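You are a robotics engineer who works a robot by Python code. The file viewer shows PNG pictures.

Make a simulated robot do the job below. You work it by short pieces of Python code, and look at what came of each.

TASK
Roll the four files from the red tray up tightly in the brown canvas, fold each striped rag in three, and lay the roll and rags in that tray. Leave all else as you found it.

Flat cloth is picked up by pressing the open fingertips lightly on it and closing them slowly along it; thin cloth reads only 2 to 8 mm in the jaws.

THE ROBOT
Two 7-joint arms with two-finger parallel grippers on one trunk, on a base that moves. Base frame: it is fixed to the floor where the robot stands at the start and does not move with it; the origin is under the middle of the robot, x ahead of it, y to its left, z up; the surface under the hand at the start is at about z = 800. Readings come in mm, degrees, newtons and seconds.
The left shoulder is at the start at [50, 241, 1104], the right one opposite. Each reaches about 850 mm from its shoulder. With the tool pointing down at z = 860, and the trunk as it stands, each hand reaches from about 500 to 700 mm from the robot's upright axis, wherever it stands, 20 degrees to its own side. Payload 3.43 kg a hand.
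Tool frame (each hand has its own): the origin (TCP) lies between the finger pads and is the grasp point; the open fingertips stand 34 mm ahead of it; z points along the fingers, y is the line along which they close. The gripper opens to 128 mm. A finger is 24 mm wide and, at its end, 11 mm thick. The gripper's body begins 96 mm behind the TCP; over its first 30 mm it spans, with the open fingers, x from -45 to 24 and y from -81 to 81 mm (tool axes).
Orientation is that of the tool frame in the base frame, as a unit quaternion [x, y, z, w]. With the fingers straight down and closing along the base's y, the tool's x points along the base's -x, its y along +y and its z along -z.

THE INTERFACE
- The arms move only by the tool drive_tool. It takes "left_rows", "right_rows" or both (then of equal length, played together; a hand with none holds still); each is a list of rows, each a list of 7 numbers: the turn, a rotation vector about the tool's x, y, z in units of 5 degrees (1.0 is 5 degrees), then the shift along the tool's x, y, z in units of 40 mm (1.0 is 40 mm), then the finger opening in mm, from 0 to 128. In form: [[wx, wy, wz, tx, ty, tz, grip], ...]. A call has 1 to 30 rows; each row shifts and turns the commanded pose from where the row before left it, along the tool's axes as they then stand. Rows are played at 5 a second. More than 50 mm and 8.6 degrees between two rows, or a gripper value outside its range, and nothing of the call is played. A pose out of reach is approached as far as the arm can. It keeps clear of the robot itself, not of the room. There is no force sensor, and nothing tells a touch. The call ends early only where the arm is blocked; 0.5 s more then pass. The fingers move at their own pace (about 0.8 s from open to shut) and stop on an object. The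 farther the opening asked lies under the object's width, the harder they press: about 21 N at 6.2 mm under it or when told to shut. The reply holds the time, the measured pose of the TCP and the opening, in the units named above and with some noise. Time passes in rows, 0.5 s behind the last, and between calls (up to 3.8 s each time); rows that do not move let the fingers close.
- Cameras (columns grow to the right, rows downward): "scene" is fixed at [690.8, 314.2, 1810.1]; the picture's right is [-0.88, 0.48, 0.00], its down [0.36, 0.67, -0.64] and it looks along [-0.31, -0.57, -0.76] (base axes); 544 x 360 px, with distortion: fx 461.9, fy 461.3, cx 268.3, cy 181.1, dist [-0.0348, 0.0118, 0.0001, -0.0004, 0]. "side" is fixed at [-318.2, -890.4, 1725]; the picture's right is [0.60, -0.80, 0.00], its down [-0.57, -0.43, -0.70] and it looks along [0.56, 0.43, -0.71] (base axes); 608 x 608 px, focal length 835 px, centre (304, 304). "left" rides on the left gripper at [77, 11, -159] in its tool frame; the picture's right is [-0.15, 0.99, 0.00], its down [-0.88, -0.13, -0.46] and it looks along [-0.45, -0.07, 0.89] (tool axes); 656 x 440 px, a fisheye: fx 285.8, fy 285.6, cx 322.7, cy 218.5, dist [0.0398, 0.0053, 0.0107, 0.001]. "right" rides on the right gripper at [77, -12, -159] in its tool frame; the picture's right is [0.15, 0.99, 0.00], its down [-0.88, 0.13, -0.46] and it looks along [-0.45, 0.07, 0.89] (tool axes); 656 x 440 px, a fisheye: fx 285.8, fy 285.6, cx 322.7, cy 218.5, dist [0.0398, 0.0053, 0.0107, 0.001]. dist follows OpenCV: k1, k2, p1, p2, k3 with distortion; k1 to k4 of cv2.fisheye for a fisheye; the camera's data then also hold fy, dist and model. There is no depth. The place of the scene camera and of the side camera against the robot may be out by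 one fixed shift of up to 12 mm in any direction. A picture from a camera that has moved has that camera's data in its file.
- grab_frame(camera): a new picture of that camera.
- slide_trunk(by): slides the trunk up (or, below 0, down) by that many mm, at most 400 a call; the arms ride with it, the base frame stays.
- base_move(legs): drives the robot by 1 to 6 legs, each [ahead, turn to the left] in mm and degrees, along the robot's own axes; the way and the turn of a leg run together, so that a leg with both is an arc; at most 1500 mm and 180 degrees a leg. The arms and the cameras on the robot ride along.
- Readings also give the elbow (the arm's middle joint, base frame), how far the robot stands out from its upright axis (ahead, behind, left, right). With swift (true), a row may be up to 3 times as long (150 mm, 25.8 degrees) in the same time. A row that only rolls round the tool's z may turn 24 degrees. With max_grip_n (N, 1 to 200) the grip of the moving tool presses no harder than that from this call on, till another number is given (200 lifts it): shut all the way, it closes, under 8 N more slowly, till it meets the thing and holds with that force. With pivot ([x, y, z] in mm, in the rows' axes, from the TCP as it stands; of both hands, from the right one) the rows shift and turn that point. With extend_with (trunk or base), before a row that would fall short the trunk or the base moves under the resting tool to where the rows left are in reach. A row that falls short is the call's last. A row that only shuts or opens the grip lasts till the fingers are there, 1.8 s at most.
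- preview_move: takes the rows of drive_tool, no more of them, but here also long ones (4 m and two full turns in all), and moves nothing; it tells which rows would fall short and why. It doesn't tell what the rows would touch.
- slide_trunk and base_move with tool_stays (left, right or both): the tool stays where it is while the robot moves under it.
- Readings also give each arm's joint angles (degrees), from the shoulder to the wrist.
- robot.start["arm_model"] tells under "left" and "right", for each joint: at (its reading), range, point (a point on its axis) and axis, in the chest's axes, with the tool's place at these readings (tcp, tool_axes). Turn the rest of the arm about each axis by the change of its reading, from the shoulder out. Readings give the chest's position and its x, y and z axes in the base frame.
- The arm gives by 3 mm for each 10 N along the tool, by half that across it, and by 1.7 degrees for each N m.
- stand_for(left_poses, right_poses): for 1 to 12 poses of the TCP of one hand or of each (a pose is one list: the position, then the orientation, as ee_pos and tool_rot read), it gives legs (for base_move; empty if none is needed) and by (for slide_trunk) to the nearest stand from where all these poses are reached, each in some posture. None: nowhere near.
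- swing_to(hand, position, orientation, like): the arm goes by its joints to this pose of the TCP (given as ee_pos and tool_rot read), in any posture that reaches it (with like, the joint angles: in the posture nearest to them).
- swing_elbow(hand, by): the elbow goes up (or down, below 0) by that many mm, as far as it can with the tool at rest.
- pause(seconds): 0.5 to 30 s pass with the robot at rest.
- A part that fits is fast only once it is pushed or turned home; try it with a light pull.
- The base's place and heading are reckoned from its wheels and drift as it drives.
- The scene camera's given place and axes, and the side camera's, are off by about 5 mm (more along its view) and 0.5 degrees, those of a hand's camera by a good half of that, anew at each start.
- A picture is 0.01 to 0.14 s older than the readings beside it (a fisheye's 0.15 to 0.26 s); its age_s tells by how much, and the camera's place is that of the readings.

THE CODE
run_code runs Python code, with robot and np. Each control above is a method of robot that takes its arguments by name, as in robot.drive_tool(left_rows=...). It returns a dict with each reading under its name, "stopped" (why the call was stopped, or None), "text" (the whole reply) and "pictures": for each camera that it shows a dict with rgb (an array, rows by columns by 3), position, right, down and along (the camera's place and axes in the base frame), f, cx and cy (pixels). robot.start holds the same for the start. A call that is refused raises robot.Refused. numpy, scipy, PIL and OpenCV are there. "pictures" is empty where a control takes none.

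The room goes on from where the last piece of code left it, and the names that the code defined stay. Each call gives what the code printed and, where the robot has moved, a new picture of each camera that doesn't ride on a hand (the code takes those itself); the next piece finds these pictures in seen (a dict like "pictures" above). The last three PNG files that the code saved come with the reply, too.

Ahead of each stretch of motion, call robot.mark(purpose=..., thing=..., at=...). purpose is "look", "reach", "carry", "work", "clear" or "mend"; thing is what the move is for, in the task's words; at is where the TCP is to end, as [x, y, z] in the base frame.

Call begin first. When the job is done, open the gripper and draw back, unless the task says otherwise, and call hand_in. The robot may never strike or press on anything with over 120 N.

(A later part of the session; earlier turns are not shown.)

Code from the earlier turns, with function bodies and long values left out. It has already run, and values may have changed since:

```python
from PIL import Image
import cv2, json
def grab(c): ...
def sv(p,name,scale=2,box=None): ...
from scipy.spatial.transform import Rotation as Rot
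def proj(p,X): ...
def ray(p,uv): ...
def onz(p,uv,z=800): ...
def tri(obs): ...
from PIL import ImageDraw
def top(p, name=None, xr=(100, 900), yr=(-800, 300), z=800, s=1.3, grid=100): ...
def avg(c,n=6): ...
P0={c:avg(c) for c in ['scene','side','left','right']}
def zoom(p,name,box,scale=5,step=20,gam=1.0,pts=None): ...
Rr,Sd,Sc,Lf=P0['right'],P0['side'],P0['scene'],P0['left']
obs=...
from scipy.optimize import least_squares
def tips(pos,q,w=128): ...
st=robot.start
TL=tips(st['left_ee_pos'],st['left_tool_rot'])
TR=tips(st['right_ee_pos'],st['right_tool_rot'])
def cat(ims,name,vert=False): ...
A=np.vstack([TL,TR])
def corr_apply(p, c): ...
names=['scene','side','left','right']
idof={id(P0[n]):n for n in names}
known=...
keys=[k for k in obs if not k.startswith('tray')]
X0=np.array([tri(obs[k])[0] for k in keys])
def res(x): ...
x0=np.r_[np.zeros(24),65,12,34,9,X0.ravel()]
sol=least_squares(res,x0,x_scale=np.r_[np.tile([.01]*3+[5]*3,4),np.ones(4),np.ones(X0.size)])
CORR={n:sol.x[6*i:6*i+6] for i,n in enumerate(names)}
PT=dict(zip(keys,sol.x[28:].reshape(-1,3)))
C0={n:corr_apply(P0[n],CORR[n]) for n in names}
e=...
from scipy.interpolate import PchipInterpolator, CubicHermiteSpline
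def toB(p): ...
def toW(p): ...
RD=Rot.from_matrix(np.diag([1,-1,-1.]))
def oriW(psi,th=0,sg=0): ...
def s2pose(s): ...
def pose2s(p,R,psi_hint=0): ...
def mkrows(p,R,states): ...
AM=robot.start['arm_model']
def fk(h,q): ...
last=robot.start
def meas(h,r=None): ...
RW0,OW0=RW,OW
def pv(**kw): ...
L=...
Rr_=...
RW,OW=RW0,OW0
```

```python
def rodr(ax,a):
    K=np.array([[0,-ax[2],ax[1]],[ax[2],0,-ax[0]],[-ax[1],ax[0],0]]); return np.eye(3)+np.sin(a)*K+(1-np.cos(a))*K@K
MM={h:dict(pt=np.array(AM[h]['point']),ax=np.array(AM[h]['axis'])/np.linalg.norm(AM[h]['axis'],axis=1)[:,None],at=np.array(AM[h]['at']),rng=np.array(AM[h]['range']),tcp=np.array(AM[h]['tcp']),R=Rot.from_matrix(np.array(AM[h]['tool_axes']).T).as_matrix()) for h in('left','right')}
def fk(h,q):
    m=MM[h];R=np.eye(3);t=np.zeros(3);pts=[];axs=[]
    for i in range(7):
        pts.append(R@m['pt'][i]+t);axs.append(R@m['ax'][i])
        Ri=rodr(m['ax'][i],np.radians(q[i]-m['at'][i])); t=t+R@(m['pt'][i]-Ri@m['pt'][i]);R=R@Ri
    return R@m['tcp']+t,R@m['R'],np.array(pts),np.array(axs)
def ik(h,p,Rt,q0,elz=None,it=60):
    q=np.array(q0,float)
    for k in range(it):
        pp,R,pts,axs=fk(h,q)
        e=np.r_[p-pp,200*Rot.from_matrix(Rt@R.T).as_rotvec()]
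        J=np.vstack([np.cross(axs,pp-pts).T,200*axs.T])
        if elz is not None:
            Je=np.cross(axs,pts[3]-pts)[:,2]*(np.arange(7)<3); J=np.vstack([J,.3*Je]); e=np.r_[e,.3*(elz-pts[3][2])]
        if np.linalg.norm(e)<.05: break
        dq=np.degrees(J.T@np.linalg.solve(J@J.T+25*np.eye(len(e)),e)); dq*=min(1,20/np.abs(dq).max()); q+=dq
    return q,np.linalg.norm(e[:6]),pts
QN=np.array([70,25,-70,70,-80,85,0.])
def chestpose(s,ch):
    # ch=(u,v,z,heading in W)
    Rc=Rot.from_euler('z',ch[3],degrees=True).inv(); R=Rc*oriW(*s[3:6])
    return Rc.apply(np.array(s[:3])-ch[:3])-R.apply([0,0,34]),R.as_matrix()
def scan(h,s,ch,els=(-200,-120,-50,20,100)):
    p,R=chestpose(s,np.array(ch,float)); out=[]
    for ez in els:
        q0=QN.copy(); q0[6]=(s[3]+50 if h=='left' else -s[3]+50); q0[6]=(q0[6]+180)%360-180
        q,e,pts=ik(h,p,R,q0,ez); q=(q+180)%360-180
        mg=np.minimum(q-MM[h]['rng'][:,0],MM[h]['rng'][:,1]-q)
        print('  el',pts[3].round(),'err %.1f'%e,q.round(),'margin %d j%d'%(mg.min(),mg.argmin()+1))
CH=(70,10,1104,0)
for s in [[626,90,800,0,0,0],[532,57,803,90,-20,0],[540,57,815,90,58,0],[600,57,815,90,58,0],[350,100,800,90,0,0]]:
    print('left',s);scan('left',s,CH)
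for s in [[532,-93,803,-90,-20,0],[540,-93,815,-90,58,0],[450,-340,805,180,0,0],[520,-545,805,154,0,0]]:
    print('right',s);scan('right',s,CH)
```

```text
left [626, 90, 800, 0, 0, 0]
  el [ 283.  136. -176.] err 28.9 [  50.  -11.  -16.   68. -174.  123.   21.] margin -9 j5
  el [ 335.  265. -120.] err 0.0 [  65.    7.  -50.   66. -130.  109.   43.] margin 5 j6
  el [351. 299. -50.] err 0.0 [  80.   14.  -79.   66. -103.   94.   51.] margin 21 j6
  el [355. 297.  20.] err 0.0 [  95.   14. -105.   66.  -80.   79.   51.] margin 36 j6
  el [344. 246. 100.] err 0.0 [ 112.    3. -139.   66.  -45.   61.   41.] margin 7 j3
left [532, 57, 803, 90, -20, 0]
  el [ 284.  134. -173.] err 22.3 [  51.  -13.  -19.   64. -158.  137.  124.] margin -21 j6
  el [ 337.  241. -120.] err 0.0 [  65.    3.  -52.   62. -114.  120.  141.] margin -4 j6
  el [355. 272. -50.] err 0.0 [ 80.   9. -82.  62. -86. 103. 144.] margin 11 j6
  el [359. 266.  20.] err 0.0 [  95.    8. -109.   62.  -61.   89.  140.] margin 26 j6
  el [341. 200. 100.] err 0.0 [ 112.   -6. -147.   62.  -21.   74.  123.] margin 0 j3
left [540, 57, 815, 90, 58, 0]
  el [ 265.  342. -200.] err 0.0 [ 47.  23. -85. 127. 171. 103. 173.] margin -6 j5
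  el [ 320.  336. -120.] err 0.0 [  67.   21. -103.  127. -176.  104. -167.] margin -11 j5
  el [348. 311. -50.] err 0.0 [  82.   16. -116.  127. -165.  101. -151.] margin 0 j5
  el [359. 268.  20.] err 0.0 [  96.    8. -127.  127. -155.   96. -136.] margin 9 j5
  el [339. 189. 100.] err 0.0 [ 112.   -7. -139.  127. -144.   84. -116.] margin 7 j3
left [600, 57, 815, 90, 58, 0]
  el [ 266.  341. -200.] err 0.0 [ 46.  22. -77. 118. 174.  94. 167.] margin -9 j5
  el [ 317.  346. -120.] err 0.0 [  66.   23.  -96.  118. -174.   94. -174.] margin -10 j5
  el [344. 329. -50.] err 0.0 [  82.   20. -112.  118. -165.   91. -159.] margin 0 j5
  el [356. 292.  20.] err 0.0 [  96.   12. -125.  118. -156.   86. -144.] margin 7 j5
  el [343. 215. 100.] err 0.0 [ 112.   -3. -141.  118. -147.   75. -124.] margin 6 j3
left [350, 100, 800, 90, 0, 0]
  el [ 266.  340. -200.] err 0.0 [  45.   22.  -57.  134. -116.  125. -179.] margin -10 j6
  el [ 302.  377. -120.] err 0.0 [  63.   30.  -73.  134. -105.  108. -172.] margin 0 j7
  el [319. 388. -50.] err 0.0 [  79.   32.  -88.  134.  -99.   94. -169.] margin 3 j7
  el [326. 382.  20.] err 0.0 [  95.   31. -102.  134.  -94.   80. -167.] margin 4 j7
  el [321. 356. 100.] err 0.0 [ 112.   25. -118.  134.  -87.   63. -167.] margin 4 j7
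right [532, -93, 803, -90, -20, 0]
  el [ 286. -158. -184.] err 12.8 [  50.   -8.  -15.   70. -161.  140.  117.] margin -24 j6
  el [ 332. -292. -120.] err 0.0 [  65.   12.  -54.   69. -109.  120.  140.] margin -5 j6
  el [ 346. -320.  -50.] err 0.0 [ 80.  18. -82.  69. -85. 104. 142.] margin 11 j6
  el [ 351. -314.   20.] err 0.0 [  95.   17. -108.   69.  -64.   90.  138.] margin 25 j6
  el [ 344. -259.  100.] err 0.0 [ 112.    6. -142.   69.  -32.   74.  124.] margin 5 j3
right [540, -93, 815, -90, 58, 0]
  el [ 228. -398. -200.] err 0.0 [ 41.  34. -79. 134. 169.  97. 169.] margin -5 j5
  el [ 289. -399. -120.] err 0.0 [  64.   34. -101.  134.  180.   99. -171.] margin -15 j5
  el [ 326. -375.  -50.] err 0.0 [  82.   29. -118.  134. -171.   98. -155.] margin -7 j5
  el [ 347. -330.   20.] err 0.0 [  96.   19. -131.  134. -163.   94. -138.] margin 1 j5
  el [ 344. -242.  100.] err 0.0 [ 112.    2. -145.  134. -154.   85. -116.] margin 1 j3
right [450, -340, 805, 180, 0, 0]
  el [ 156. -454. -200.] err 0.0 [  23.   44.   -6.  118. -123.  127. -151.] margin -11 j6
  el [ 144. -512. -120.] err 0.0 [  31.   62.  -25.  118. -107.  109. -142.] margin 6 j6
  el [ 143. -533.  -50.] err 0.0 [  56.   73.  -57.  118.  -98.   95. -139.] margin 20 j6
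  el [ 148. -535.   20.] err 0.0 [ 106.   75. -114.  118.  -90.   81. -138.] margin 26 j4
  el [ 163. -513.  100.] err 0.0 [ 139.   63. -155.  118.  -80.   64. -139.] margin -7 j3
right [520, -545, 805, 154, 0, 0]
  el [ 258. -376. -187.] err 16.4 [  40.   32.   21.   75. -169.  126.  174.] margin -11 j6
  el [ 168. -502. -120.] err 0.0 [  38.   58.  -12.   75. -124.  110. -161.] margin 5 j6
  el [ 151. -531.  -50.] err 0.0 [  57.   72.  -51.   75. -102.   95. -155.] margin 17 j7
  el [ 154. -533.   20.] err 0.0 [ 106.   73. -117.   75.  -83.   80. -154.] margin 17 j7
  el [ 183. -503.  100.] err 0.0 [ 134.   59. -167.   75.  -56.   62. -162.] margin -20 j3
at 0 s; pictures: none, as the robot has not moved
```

```python
def oriW(psi,th=0,sg=0):
    return Rot.from_euler('y',-th,degrees=True)*Rot.from_euler('x',sg,degrees=True)*Rot.from_euler('z',psi,degrees=True)*RD
def pose2s(p,R,psi_hint=0):
    tip=toW(np.array(p)+R.apply([0,0,34])); a=(RW.inv()*R*RD.inv()).as_euler('YXZ',degrees=True)
    psi=a[2]+360*np.round((psi_hint-a[2])/360)
    return np.r_[tip,psi,-a[0],a[1]]
for zc in (1104,1180):
  CH=(70,10,zc,0); print('=====',zc)
  for sg in (20,35):
    for th in (-30,15,60):
        s=[540,-88,810,90,th,sg]; print('right cam inward',s); scan('right',s,CH,els=(-120,-50,20))
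```

```text
===== 1104
right cam inward [540, -88, 810, 90, -30, 20]
  el [ 327. -315. -120.] err 0.0 [ 64.  16. -49.  57. -94. 114. -46.] margin 0 j6
  el [ 339. -343.  -50.] err 0.0 [ 80.  23. -85.  57. -65.  98. -49.] margin 17 j6
  el [ 347. -329.   20.] err 0.0 [  96.   20. -119.   57.  -37.   86.  -59.] margin 27 j3
right cam inward [540, -88, 810, 90, 15, 20]
  el [ 255. -441. -120.] err 0.0 [  57.   43.  -60.  115. -113.   80.  -30.] margin 28 j4
  el [ 267. -458.  -50.] err 0.0 [  76.   48.  -83.  115. -105.   67.  -25.] margin 28 j4
  el [ 276. -453.   20.] err 0.0 [  97.   47. -107.  115.  -98.   53.  -22.] margin 28 j4
right cam inward [540, -88, 810, 90, 60, 20]
  el [ 203. -483. -120.] err 0.0 [ 52.  55. -92. 136. 169.  61.   3.] margin -5 j5
  el [ 257. -467.  -50.] err 0.0 [  79.   50. -121.  136.  167.   65.   22.] margin -2 j5
  el [ 304. -420.   20.] err 0.0 [  98.   37. -143.  136.  166.   70.   42.] margin -2 j5
right cam inward [540, -88, 810, 90, -30, 35]
  el [ 305. -372. -120.] err 0.0 [ 63.  28. -57.  63. -75. 100. -47.] margin 15 j6
  el [ 318. -390.  -50.] err 0.0 [ 79.  32. -91.  63. -50.  86. -55.] margin 29 j6
  el [ 332. -370.   20.] err 0.0 [  96.   27. -125.   63.  -23.   76.  -68.] margin 21 j3
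right cam inward [540, -88, 810, 90, 15, 35]
  el [ 215. -476. -120.] err 0.0 [ 51.  52. -57. 113. -99.  63. -45.] margin 31 j4
  el [ 230. -490.  -50.] err 0.0 [ 74.  57. -86. 113. -90.  49. -43.] margin 31 j4
  el [ 246. -482.   20.] err 0.0 [  98.   54. -116.  113.  -80.   34.  -45.] margin 31 j3
right cam inward [540, -88, 810, 90, 60, 35]
  el [ 141. -513. -120.] err 0.0 [ 35.  64. -72. 130. 175.  29.  -7.] margin -11 j5
  el [ 198. -510.  -50.] err 0.0 [  75.   63. -116.  130.  154.   34.   26.] margin 9 j5
  el [ 256. -473.   20.] err 0.0 [ 100.   50. -148.  130.  142.   44.   53.] margin 0 j3
===== 1180
right cam inward [540, -88, 810, 90, -30, 20]
  el [ 326. -318. -120.] err 0.0 [ 65.  18. -66.  50. -85. 101. -54.] margin 13 j6
  el [ 346. -322.  -50.] err 0.0 [  81.   19. -107.   50.  -51.   86.  -60.] margin 29 j6
  el [ 359. -261.   20.] err 0.0 [  97.    5. -156.   50.   -3.   76.  -79.] margin -8 j3
right cam inward [540, -88, 810, 90, 15, 20]
  el [ 249. -448. -120.] err 0.0 [  58.   45.  -74.  111. -117.   66.  -30.] margin 33 j4
  el [ 274. -451.  -50.] err 0.0 [  78.   46.  -99.  111. -111.   52.  -23.] margin 33 j4
  el [ 296. -430.   20.] err 0.0 [  97.   41. -123.  111. -106.   38.  -16.] margin 23 j3
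right cam inward [540, -88, 810, 90, 60, 20]
  el [ 230. -464. -120.] err 0.0 [  58.   49. -111.  125.  155.   60.   21.] margin 9 j5
  el [ 303. -415.  -50.] err 0.0 [  82.   36. -140.  125.  156.   69.   43.] margin 6 j3
  el [ 356. -290.   20.] err 0.0 [  97.   10. -163.  125.  163.   80.   73.] margin -16 j3
right cam inward [540, -88, 810, 90, -30, 35]
  el [ 308. -366. -120.] err 0.0 [ 64.  27. -73.  55. -67.  90. -58.] margin 25 j6
  el [ 332. -362.  -50.] err 0.0 [  81.   26. -113.   55.  -35.   77.  -69.] margin 34 j3
  el [ 357. -285.   20.] err 0.0 [  97.    9. -164.   55.   18.   73.  -93.] margin -17 j3
right cam inward [540, -88, 810, 90, 15, 35]
  el [ 214. -476. -120.] err 0.0 [  52.   53.  -71.  107. -101.   49.  -49.] margin 37 j4
  el [ 244. -478.  -50.] err 0.0 [  77.   53. -103.  107.  -91.   34.  -46.] margin 37 j4
  el [ 275. -454.   20.] err 0.0 [  98.   46. -132.  107.  -76.   18.  -51.] margin 15 j3
right cam inward [540, -88, 810, 90, 60, 35]
  el [ 176. -499. -120.] err 0.0 [ 47.  60. -97. 119. 142.  29.  27.] margin 22 j5
  el [ 257. -468.  -50.] err 0.0 [  80.   49. -138.  119.  132.   44.   54.] margin 9 j3
  el [ 343. -344.   20.] err 0.0 [  98.   20. -169.  119.  136.   69.   82.] margin -22 j3
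at 0 s; pictures: none, as the robot has not moved
```

```python
def onu(p,uv,u):
    o,d=ray(p,uv); o=toW(o); d=RW.inv().apply(d); return o+d*(u-o[0])/d[0]
print(toW([[619.8,-902.8,800],[809.5,-234.9,800]]))
for uv in [(322.5,13),(329,11),(315,10),(246,2),(230,0.5)]:
    print(uv,onu(C0['side'],uv,842).round(),onu(C0['side'],uv,825).round())
for u in (843,838,830):
    X=onu(C0['scene'],(49,337),u); print(X.round(), toW(onz(C0['scene'],(198,308.3),X[2])).round())
zoom(C0['side'],'a.png',(200,0,400,100),6,gam=.5)
zoom(C0['scene'],'b.png',(20,290,240,360),6,gam=.7)
```

```text
[[ 844.635 -696.987  800.   ]
 [ 842.889   -2.672  800.   ]]
(322.5, 13) [ 842.  203. 1011.] [ 825.  181. 1024.]
(329, 11) [ 842.  184. 1022.] [ 825.  162. 1035.]
(315, 10) [ 842.  225. 1008.] [ 825.  203. 1021.]
(246, 2) [842. 459. 935.] [825. 433. 950.]
(230, 0.5) [842. 522. 915.] [825. 494. 930.]
[ 843.  164. 1132.] [ 619.  164. 1132.]
[ 838.  170. 1145.] [ 619.  170. 1145.]
[ 830.  180. 1166.] [ 617.  180. 1166.]
at 0 s; pictures: a.png, b.png
```

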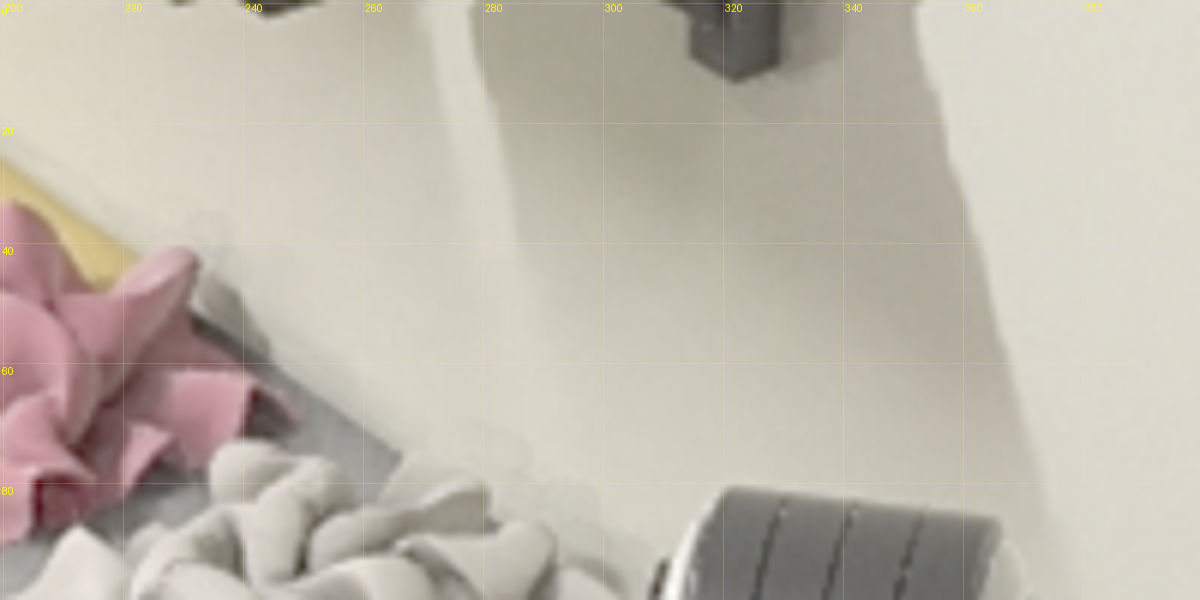

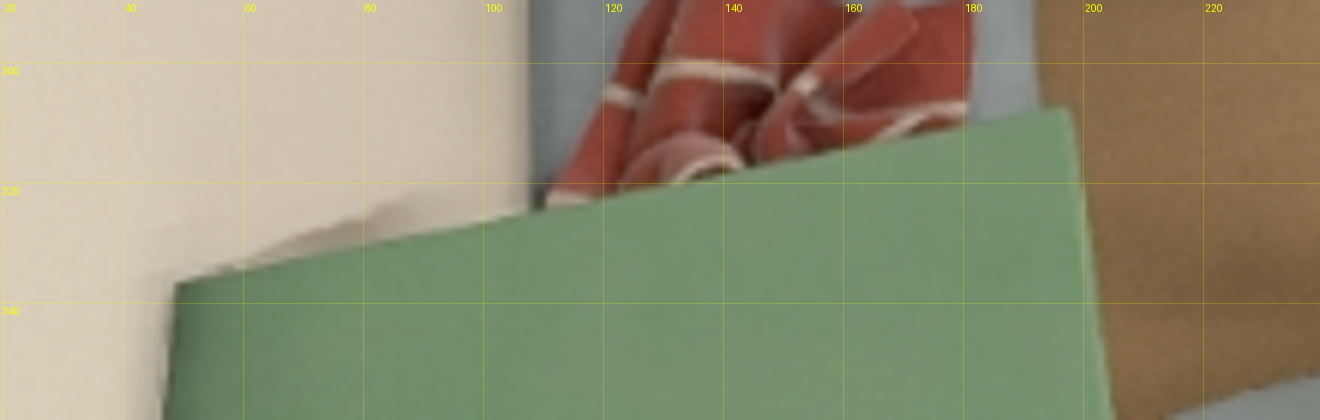

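```python
CH=(55,8,1104,0)
for sg in (15,25):
  for u in (445,):
    for th in (25,-50):
        s=[u,57,810,-90,th,-sg]; print('left cam inward',s); scan('left',s,CH,els=(-120,-50,20,70))
        s=[u,-88,810,90,th,sg]; print('right cam inward',s); scan('right',s,CH,els=(-120,-50,20,70))
for s in [[350,95,800,0,0,0],[350,95,800,180,0,0],[470,95,810,0,-45,0],[470,95,810,180,-45,0]]:
    print('left',s);scan('left',s,CH,els=(-50,20))
```

```text
left cam inward [445, 57, 810, -90, 25, -15]
  el [ 279.  413. -120.] err 0.0 [  61.   37.  -76.  136. -134.   88.   -2.] margin 8 j4
  el [300. 419. -50.] err 0.0 [  79.   39.  -93.  136. -130.   78.    7.] margin 8 j4
  el [311. 408.  20.] err 0.0 [  96.   36. -109.  136. -127.   67.   16.] margin 8 j4
  el [314. 389.  70.] err 0.0 [ 107.   32. -120.  136. -127.   58.   24.] margin 8 j4
right cam inward [445, -88, 810, 90, 25, 15]
  el [ 238. -457. -120.] err 0.0 [  56.   47.  -69.  140. -132.   85.  -10.] margin 4 j4
  el [ 259. -466.  -50.] err 0.0 [  77.   50.  -91.  140. -129.   74.   -0.] margin 4 j4
  el [ 273. -456.   20.] err 0.0 [  97.   47. -112.  140. -128.   63.    9.] margin 4 j4
  el [ 280. -438.   70.] err 0.0 [ 110.   42. -125.  140. -128.   55.   17.] margin 4 j4
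left cam inward [445, 57, 810, -90, -50, -15]
  el [ 334.  277. -120.] err 0.0 [ 65.  10. -63.  51. -77. 118. -36.] margin -2 j6
  el [353. 288. -50.] err 0.0 [  81.   12. -100.   51.  -45.  104.  -44.] margin 11 j6
  el [360. 246.  20.] err 0.0 [  97.    3. -141.   51.  -10.   95.  -60.] margin 6 j3
  el [350. 190.  60.] err 23.6 [105. -18. 171.  53.  37.  98. -84.] margin -23 j3
right cam inward [445, -88, 810, 90, -50, 15]
  el [ 327. -313. -120.] err 0.0 [ 65.  17. -63.  55. -75. 119. -38.] margin -4 j6
  el [ 345. -323.  -50.] err 0.0 [ 81.  19. -99.  55. -48. 105. -46.] margin 9 j6
  el [ 357. -287.   20.] err 0.0 [  96.   11. -137.   55.  -17.   96.  -61.] margin 9 j3
  el [ 353. -214.   61.] err 7.5 [105. -11. 176.  56.  27.  97. -85.] margin -29 j3
left cam inward [445, 57, 810, -90, 25, -25]
  el [ 239.  456. -120.] err 0.0 [  56.   47.  -72.  137. -132.   73.  -10.] margin 6 j4
  el [263. 462. -50.] err 0.0 [  77.   49.  -94.  137. -131.   62.    1.] margin 6 j4
  el [280. 449.  20.] err 0.0 [  97.   45. -115.  137. -133.   51.   12.] margin 6 j4
  el [288. 428.  70.] err 0.0 [ 109.   40. -128.  137. -136.   43.   22.] margin 6 j4
right cam inward [445, -88, 810, 90, 25, 25]
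  el [ 190. -491. -120.] err 0.0 [  47.   57.  -61.  139. -128.   70.  -20.] margin 4 j4
  el [ 213. -501.  -50.] err 0.0 [  73.   60.  -90.  139. -127.   58.  -10.] margin 4 j4
  el [ 233. -491.   20.] err 0.0 [  99.   57. -118.  139. -130.   47.    2.] margin 4 j4
  el [ 246. -472.   70.] err 0.0 [ 114.   51. -134.  139. -134.   39.   12.] margin 4 j4
left cam inward [445, 57, 810, -90, -50, -25]
  el [ 324.  324. -120.] err 0.0 [ 65.  19. -68.  59. -65. 107. -34.] margin 7 j6
  el [343. 330. -50.] err 0.0 [  81.   20. -102.   59.  -39.   95.  -44.] margin 20 j6
  el [356. 292.  20.] err 0.0 [  96.   12. -137.   59.   -9.   88.  -60.] margin 10 j3
  el [351. 197.  62.] err 1.4 [ 105.   -8. -178.   60.   31.   92.  -83.] margin -30 j3
right cam inward [445, -88, 810, 90, -50, 25]
  el [ 314. -353. -120.] err 0.0 [ 64.  25. -66.  61. -65. 111. -37.] margin 4 j6
  el [ 332. -361.  -50.] err 0.0 [  81.   26. -100.   61.  -41.   98.  -47.] margin 17 j6
  el [ 348. -326.   20.] err 0.0 [  97.   18. -136.   61.  -13.   90.  -62.] margin 10 j3
  el [ 353. -223.   65.] err 0.8 [ 106.   -3. -179.   62.   28.   93.  -86.] margin -32 j3
left [350, 95, 800, 0, 0, 0]
  el [320. 386. -50.] err 0.0 [ 79.  32. -87. 131. -99.  94.  99.] margin 13 j4
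  el [327. 381.  20.] err 0.0 [  95.   30. -102.  131.  -93.   80.  100.] margin 13 j4
left [350, 95, 800, 180, 0, 0]
  el [320. 386. -50.] err 0.0 [ 79.  32. -87. 131. -99.  94. -81.] margin 13 j4
  el [327. 381.  20.] err 0.0 [  95.   30. -102.  131.  -93.   80.  -80.] margin 13 j4
left [470, 95, 810, 0, -45, 0]
  el [357. 246. -50.] err 0.0 [ 81.   5. -94.  41. -64. 116.  41.] margin 0 j6
  el [358. 204.  20.] err 0.0 [  97.   -5. -147.   41.  -17.  103.   25.] margin 0 j3
left [470, 95, 810, 180, -45, 0]
  el [357. 247. -50.] err 0.0 [  81.    5.  -94.   41.  -64.  116. -139.] margin 0 j6
  el [358. 204.  20.] err 0.0 [  97.   -5. -147.   41.  -17.  103. -155.] margin 0 j3
at 0 s; pictures: none, as the robot has not moved
```

```python
CMD={}
def upd(r):
    global last
    last=r; return r
def sync(h,psi=None):
    p,R=meas(h); s=pose2s(p,R,CMD[h][3] if psi is None else psi); g=CMD[h][6] if h in CMD else 128
    CMD[h]=np.r_[s,g]
def now(h): 
    p,R=meas(h); return np.r_[pose2s(p,R,CMD[h][3]),last[h+'_gripper_width']]
def report():
    for h in('left','right'):
        print(h,'now',now(h).round(1),'err',(now(h)-CMD[h]).round(1),'q',np.round(last[h+'_joint angles']).astype(int),'el',toW(last[h+'_elbow']).round())
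    print('t',last['t'],'stopped',last['stopped'],'chest z',last['chest position'][2])
def interp(s0,keys):
    T=[0];V=[np.array(s0,float)]
    for n,s in keys:
        s=np.array([V[-1][i] if (i>=len(s) or s[i] is None) else s[i] for i in range(7)],float); T.append(T[-1]+n);V.append(s)
    T=np.array(T,float);V=np.array(V); t=np.arange(1,T[-1]+1)
    if len(T)>2:
        d=PchipInterpolator(T,V[:,:6]).derivative()(T)
    else: d=np.zeros((2,6))
    d[0]=.5*(V[1,:6]-V[0,:6])/(T[1]-T[0]); d[-1]=.3*(V[-1,:6]-V[-2,:6])/(T[-1]-T[-2])
    S=CubicHermiteSpline(T,V[:,:6],d)(t)
    g=np.interp(t,T,V[:,6]); G=[];cur=V[0,6]
    for ti,gi in zip(t,g):
        k=np.searchsorted(T,ti); goal=V[k,6]
        if abs(gi-cur)>=3.5 and abs(goal-gi)<3.5: cur=goal
        elif abs(gi-cur)>=3.5 or ti==T[k]: cur=gi
        G.append(cur)
    return np.c_[S,G]
def plan(**kw):
    S={h:interp(CMD[h],k) for h,k in kw.items() if k}
    n=max(len(s) for s in S.values())
    S={h:np.vstack([s]+[s[-1:]]*(n-len(s))) for h,s in S.items()}
    rows={h:mkrows(*s2pose(CMD[h]),S[h]) for h in S}
    for h,r in rows.items():
        r=np.array(r); a=np.linalg.norm(r[:,:3],axis=1)*5; d=np.linalg.norm(r[:,3:6],axis=1)*40
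        if a.max()>8.55 or d.max()>49.5: print('LIMIT',h,'turn',a.max().round(1),'row',a.argmax(),'shift',d.max().round(1),'row',d.argmax())
    return S,rows,n
def preview(**kw):
    S,rows,n=plan(**kw); k=int(np.ceil(n/30))
    a={h+'_rows':mkrows(*s2pose(CMD[h]),S[h][::-1][::k][::-1]) for h in S}
    try: print(n,'rows:',robot.preview_move(**a)['text'].split('\n')[0:3])
    except robot.Refused as e: print('REFUSED',e)
def go(left=None,right=None,quiet=False,**kw):
    S,rows,n=plan(left=left,right=right); k=int(np.ceil(n/30)); m=int(np.ceil(n/k))
    for i in range(0,n,m):
        r=upd(robot.drive_tool(**{h+'_rows':rows[h][i:i+m] for h in rows},**kw))
        if r['stopped']:
            print('STOPPED',r['text'])
            for h in S: CMD[h]=S[h][min(i+m,n)-1].copy(); sync(h)
            report(); raise RuntimeError('stopped')
        for h in S: CMD[h]=S[h][min(i+m,n)-1].copy()
    if not quiet: report()
    return r
def mark(purpose,thing,s):
    s=list(s)+[0]*(6-len(s)) if len(s)<6 else s
    robot.mark(purpose=purpose,thing=thing,at=[round(float(x),1) for x in s2pose(np.array(s[:6],float))[0]])
def cam(c,n=1):
    return corr_apply(avg(c,n),CORR[c])
mark('reach','files in the red tray',[468,-352,807,174,0,0])
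r=upd(robot.base_move(legs=[[55,-16]])); print(r['text'])
sync('left',180);sync('right',180);report()
```

```text
t: 1.4
left_ee_pos: [471.1, -147.3, 961.4]
left_tool_rot: [0.14, 0.99, 0.001, 0.0]
left_gripper_width: 128.0
left_joint angles: [106.2, 8.3, -93.4, 84.5, -74.0, 90.6, -104.2]
left_elbow: [462.0, 152.0, 1189.0]
right_ee_pos: [247.7, -528.5, 990.5]
right_tool_rot: [0.139, 0.99, 0.0, 0.0]
right_gripper_width: 128.0
right_joint angles: [16.1, 97.6, 2.3, 113.2, -75.6, 103.9, -156.0]
right_elbow: [-42.0, -550.0, 1150.0]
trunk travel left (down, up): [-275.0, 126.0]
robot x, y, heading: [54.8, -6.6, -16.0]
stands out: [480.0, 280.0, 320.0, 610.0]
chest position: [54.2, -6.7, 1103.8]
chest axes: [[0.961, -0.2767, 0.0002], [0.2767, 0.961, -0.0003], [-0.0001, 0.0004, 1.0]]
left now [493.4 -11.7 927.4 179.9  -0.    0.1 128. ] err [0. 0. 0. 0. 0. 0. 0.] q [ 106    8  -93   84  -74   91 -104] el [ 402.  273. 1189.]
right now [ 383.8 -439.8  956.5  180.    -0.     0.   128. ] err [0. 0. 0. 0. 0. 0. 0.] q [  16   98    2  113  -76  104 -156] el [ 111. -540. 1150.]
t 1.4 stopped None chest z 1103.8
at 1 s; pictures: scene, side
```

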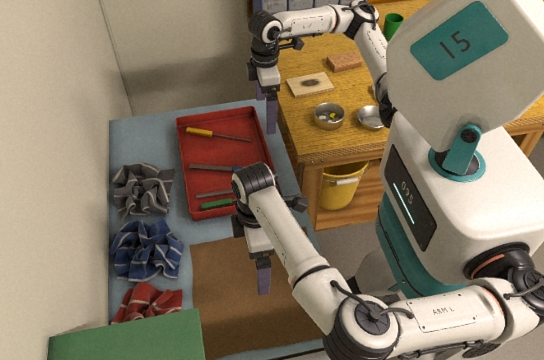

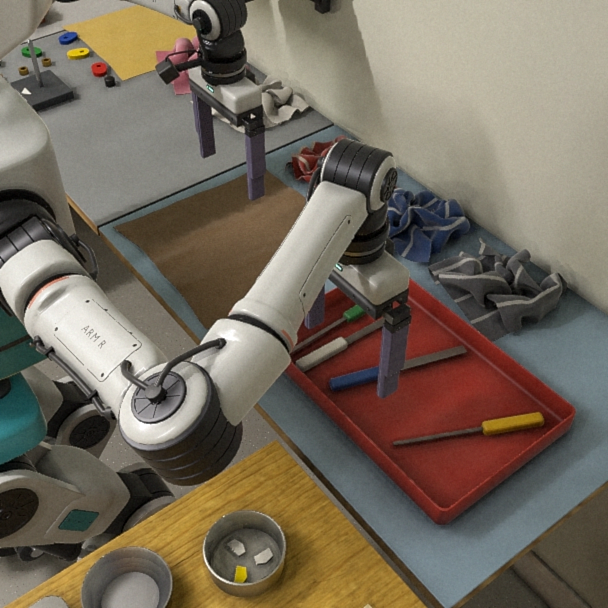

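```python
def topW(p,name=None,ur=(300,860),vr=(-700,250),z=800,s=1.4,grid=50,gam=.8,pts=None):
    Wd=int((vr[1]-vr[0])*s);H=int((ur[1]-ur[0])*s)
    V,U=np.meshgrid(vr[1]-np.arange(Wd)/s,ur[1]-np.arange(H)/s)
    X=toB(np.stack([U,V,np.full_like(U,z)],-1).reshape(-1,3)).reshape(H,Wd,3)
    uv=proj(p,X).astype(np.float32)
    a=255*(np.clip(np.asarray(p['rgb'],float),0,255)/255)**gam
    im=Image.fromarray(cv2.remap(a.astype(np.uint8),uv[...,0],uv[...,1],cv2.INTER_CUBIC));d=ImageDraw.Draw(im,'RGBA')
    if grid:
        for x in range(int(np.ceil(ur[0]/grid)*grid),int(ur[1])+1,grid):
            d.line([(0,(ur[1]-x)*s),(Wd,(ur[1]-x)*s)],fill=(255,255,0,55));d.text((2,(ur[1]-x)*s+1),str(x),fill=(255,255,0,255))
        for y in range(int(np.ceil(vr[0]/grid)*grid),int(vr[1])+1,grid):
            d.line([((vr[1]-y)*s,0),((vr[1]-y)*s,H)],fill=(255,255,0,55));d.text(((vr[1]-y)*s+2,2),str(y),fill=(255,255,0,255))
    if pts is not None:
        for q in pts:
            X=(vr[1]-q[1])*s;Y=(ur[1]-q[0])*s; d.ellipse([X-3,Y-3,X+3,Y+3],outline=(0,255,255,255))
    if name: im.save(name)
    return im
P1={c:cam(c,3) for c in ['left','right']}
WP=[toW(v) for v in PT.values()]
topW(P1['right'],'a.png',ur=(360,650),vr=(-640,-230),z=814,s=3.3,pts=WP)
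topW(P1['left'],'b.png',ur=(300,700),vr=(-330,200),z=801,s=2.5,pts=WP)
```

```text
at 1 s; pictures: a.png, b.png
```

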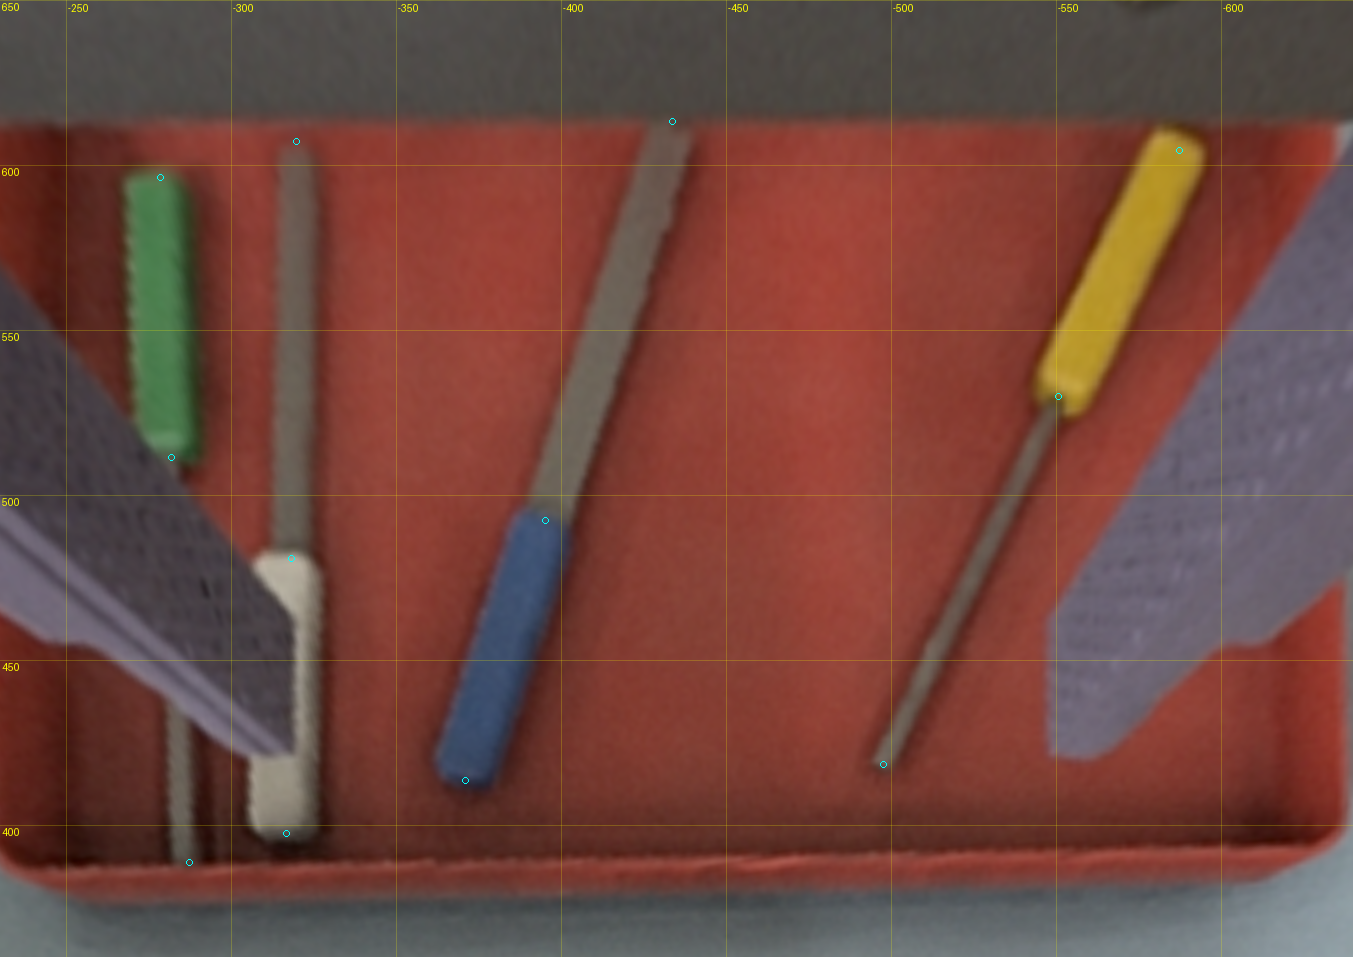

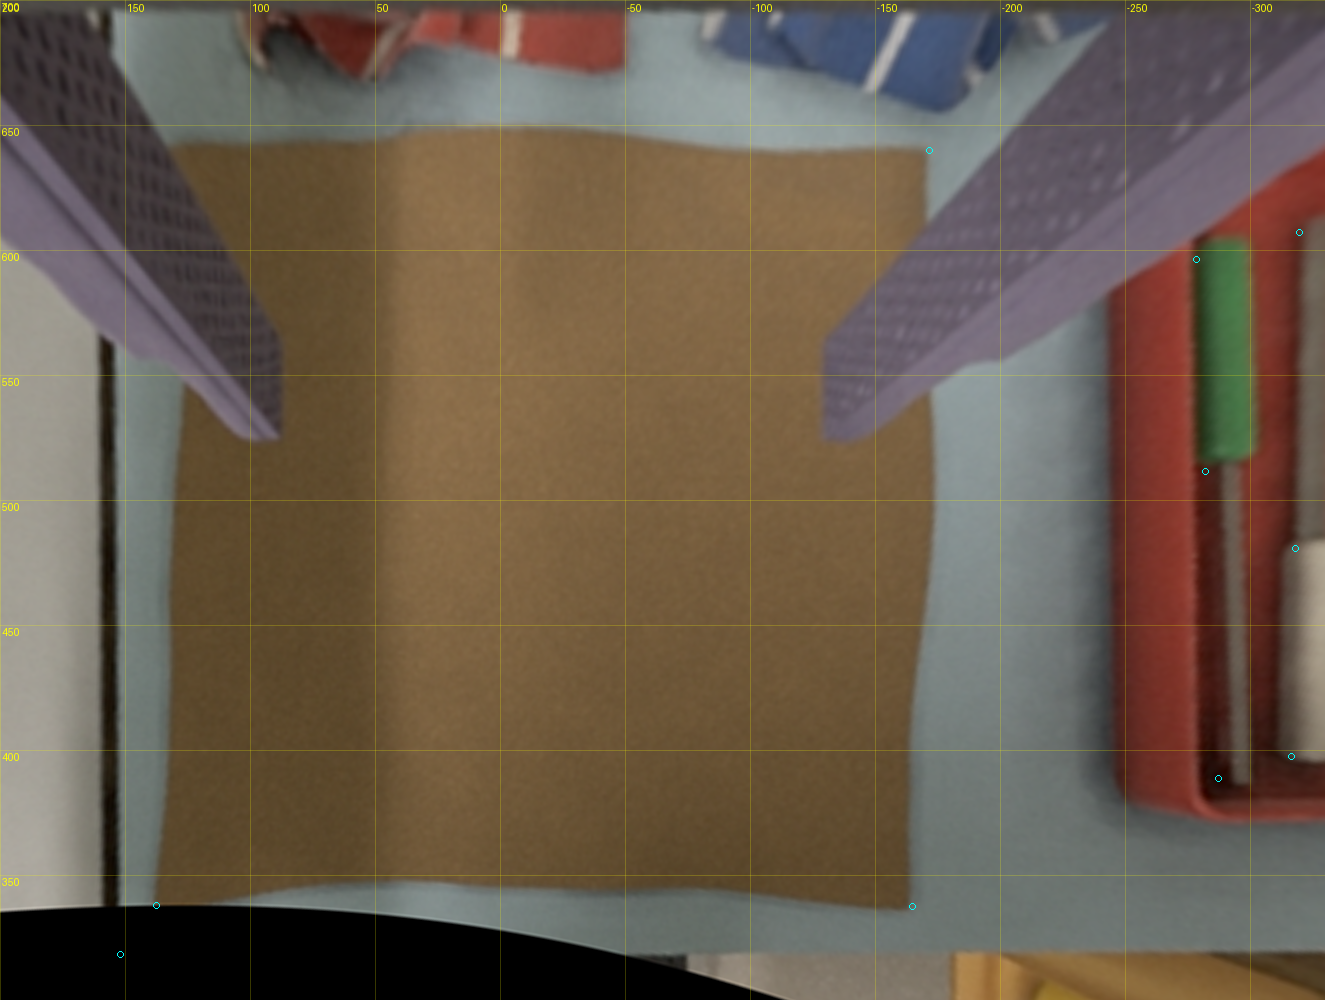

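```python
def chest():
    return np.array(last['chest position']),np.array(last['chest axes']).T
def ikW(h,s,elz,q0=None):
    c,Rc=chest(); p,R=s2pose(np.array(s[:6],float))
    if q0 is None:
        q0=QN.copy(); q0[6]=((s[3]+50 if h=='left' else -s[3]+50)+180)%360-180
    q,e,pts=ik(h,Rc.T@(p-c),Rc.T@R.as_matrix(),q0,elz)
    return q,e,toW(pts@Rc.T+c)
def jpath(h,q1,n=8):
    c,Rc=chest(); q0=np.array(last[h+'_joint angles'])
    for t in np.linspace(0,1,n):
        p,R,pts,_=fk(h,q0+(q1-q0)*t); print(pose2s(Rc@p+c,Rot.from_matrix(Rc@R),CMD[h][3]).round(),toW(Rc@pts[3]+c).round())
s=[468,-353,890,176,0,0]
q,e,pts=ikW('right',s,-40,[60,70,-60,118,-98,95,-139]); print(q,e); jpath('right',q)
def swing(h,s,q):
    p,R=s2pose(np.array(s[:6],float))
    r=upd(robot.swing_to(hand=h,position=[float(x) for x in p],orientation=[float(x) for x in R.as_quat()],like=[float(x) for x in q]))
    CMD[h][:6]=s[:6]; report()
```

```text
[  67.487   67.301  -51.981  108.781  -92.773  108.832 -137.889] 0.0006333905356410938
[ 384. -440.  956.  180.   -0.   -0.] [ 111. -540. 1150.]
[ 388. -438.  940.  177.   -0.    2.] [ 115. -542. 1126.]
[ 396. -431.  923.  175.   -0.    4.] [ 125. -543. 1105.]
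[ 407. -419.  910.  174.   -0.    5.] [ 140. -541. 1087.]
[ 420. -404.  899.  174.   -1.    5.] [ 160. -537. 1073.]
[ 435. -387.  892.  174.   -1.    4.] [ 182. -531. 1064.]
[ 451. -370.  889.  175.   -1.    3.] [ 207. -523. 1061.]
[ 468. -353.  890.  176.   -0.   -0.] [ 232. -513. 1064.]
at 1 s; pictures: none, as the robot has not moved
```

```python
mark('reach','blue and white files',[468,-352,807,176,0,0])
q,e,pts=ikW('right',s,-25,q); print(q)
swing('right',s,q)
Pr=cam('right',3)
topW(Pr,'a.png',ur=(360,650),vr=(-520,-230),z=814,s=3.5,pts=WP)
sv(Pr,'b.png',2)
```

```text
[  74.273   68.993  -60.552  108.783  -90.601  105.705 -137.792]
left now [493.8 -12.3 927.2 179.9  -0.    0.1 128. ] err [ 0.4 -0.6 -0.2  0.   0.   0.   0. ] q [ 106    8  -93   85  -74   90 -104] el [ 403.  274. 1189.]
right now [ 468.4 -353.2  890.3  175.7    0.    -0.2  128. ] err [ 0.4 -0.2  0.3 -0.3  0.  -0.2  0. ] q [  72   68  -58  109  -92  107 -137] el [ 230. -516. 1076.]
t 3.8 stopped None chest z 1106.5
at 4 s; pictures: scene, side, a.png, b.png
```

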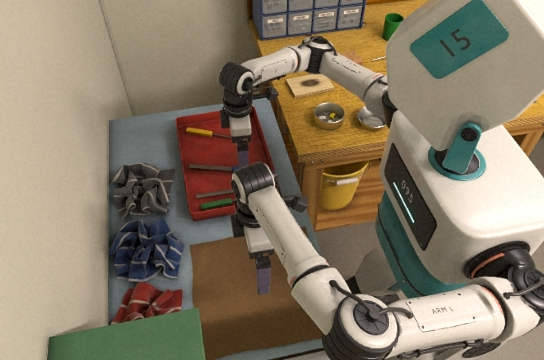

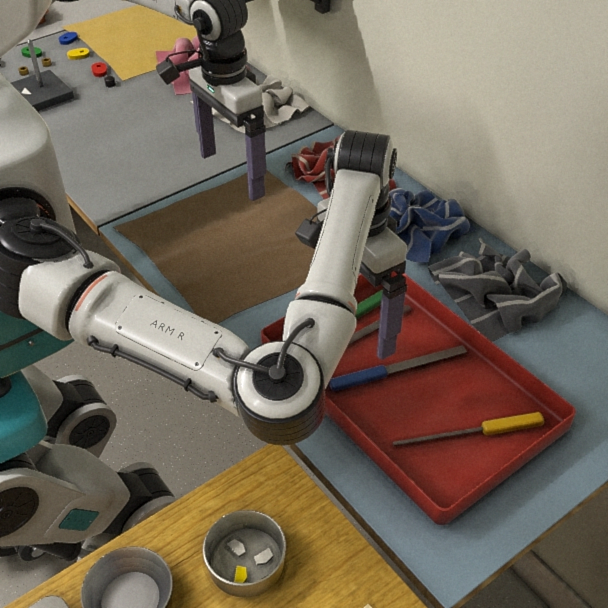

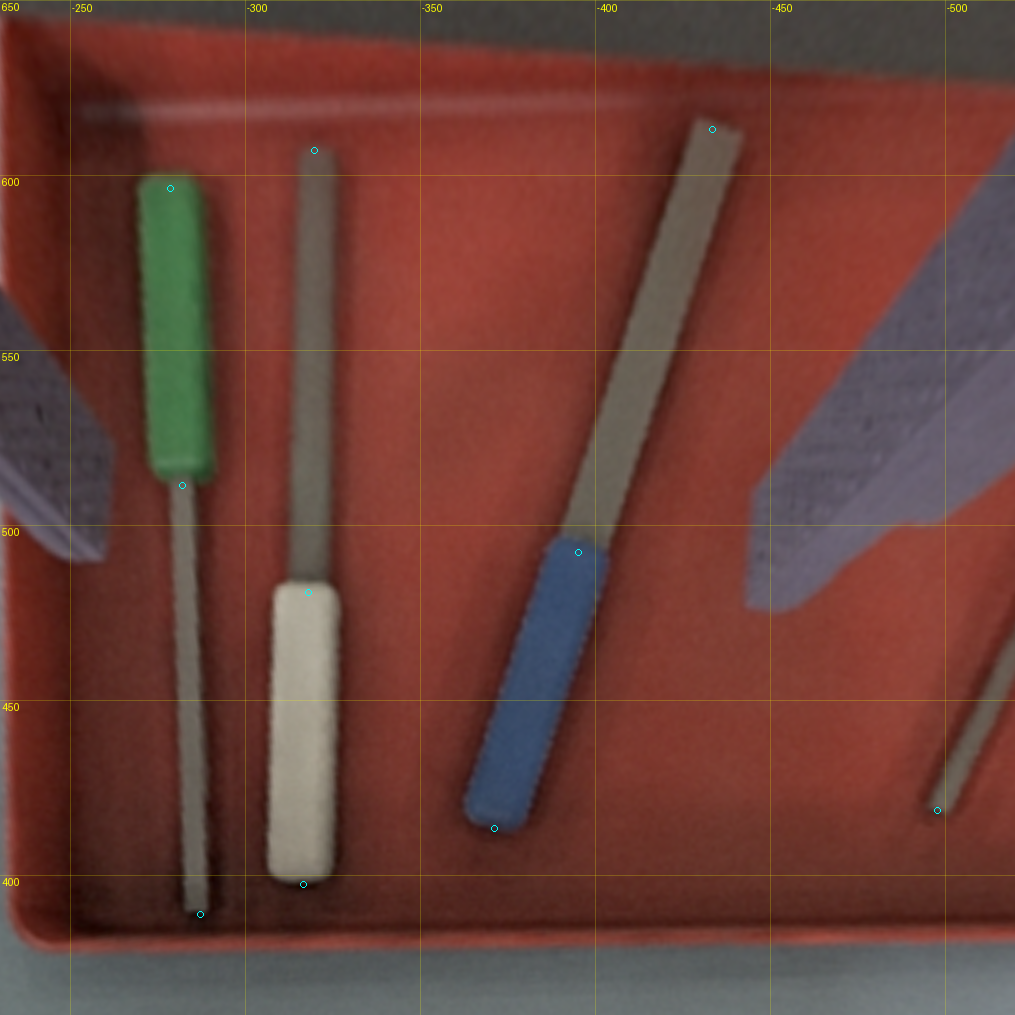

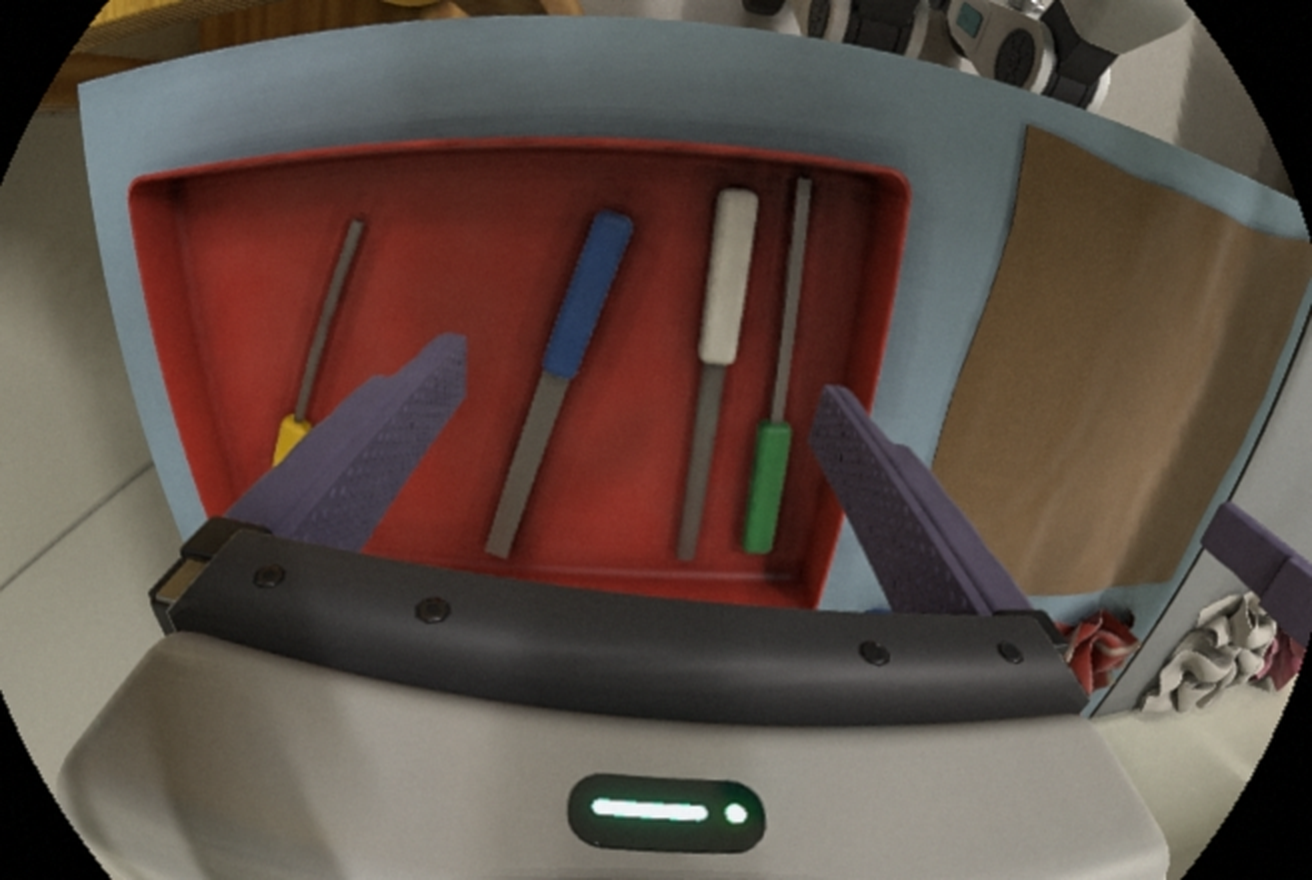

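```python
go(right=[(3,[465,-354,845,176,0,0,100]),(3,[465,-354,808,176,0,0,100]),(1,[465,-354,808,176,0,0,100]),(8,[462,-354,808,176,0,0,28]),(2,[])],
   left=[(10,[470,255,915,180,8,0,50])])
Pr=cam('right',2); sv(Pr,'b.png',2)
```

```text
left now [470.3 254.3 914.9 180.1   7.9  -0.   50.2] err [ 0.3 -0.7 -0.1  0.1 -0.1 -0.   0.2] q [ 108   60  -95  120  -84   90 -119] el [ 271.  506. 1155.]
right now [ 461.8 -354.1  808.2  175.9   -0.     0.    28.4] err [-0.2 -0.1  0.2 -0.1 -0.   0.   0.4] q [  62   71  -62  111  -98   95 -138] el [ 212. -521. 1056.]
t 8.1 stopped None chest z 1103.6
at 8 s; pictures: scene, side, b.png
```

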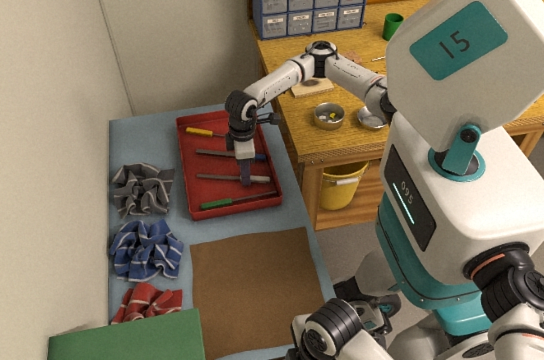

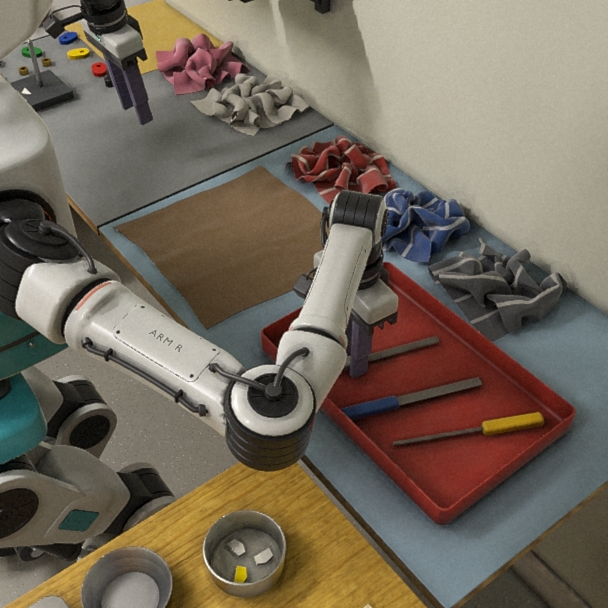

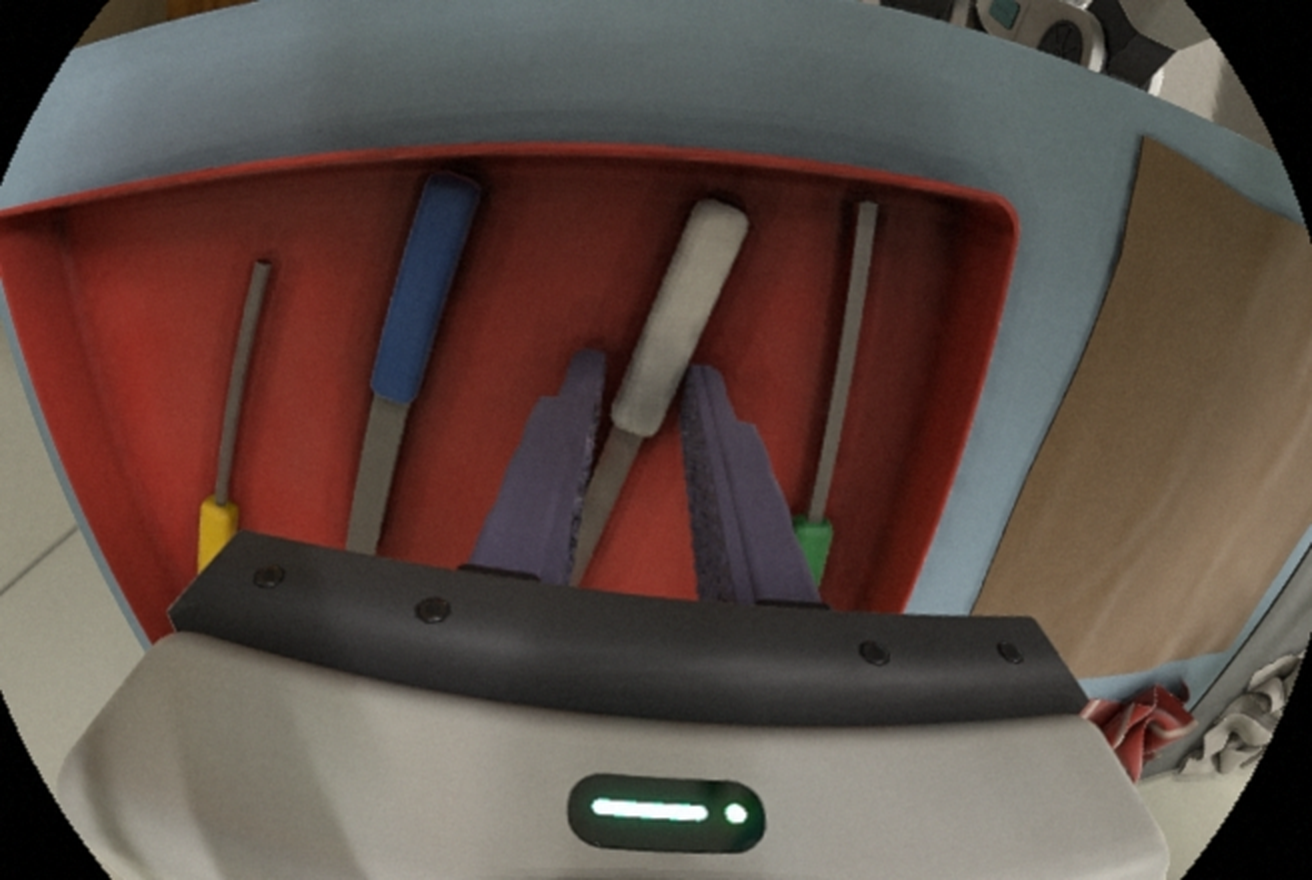

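```python
P2={c:cam(c,5) for c in ['right','side','scene']}
zoom(P2['right'],'a.png',(80,60,470,310),3.6,gam=.7)
TRp=tips(*[last['right_ee_pos'],last['right_tool_rot']],w=30)
zoom(P2['side'],'b.png',(320,310,560,460),6,gam=.7,pts=TRp)
topW(P2['right'],'c.png',ur=(360,650),vr=(-600,-230),z=814,s=3.5,pts=WP)
```

```text
at 8 s; pictures: a.png, b.png, c.png
```

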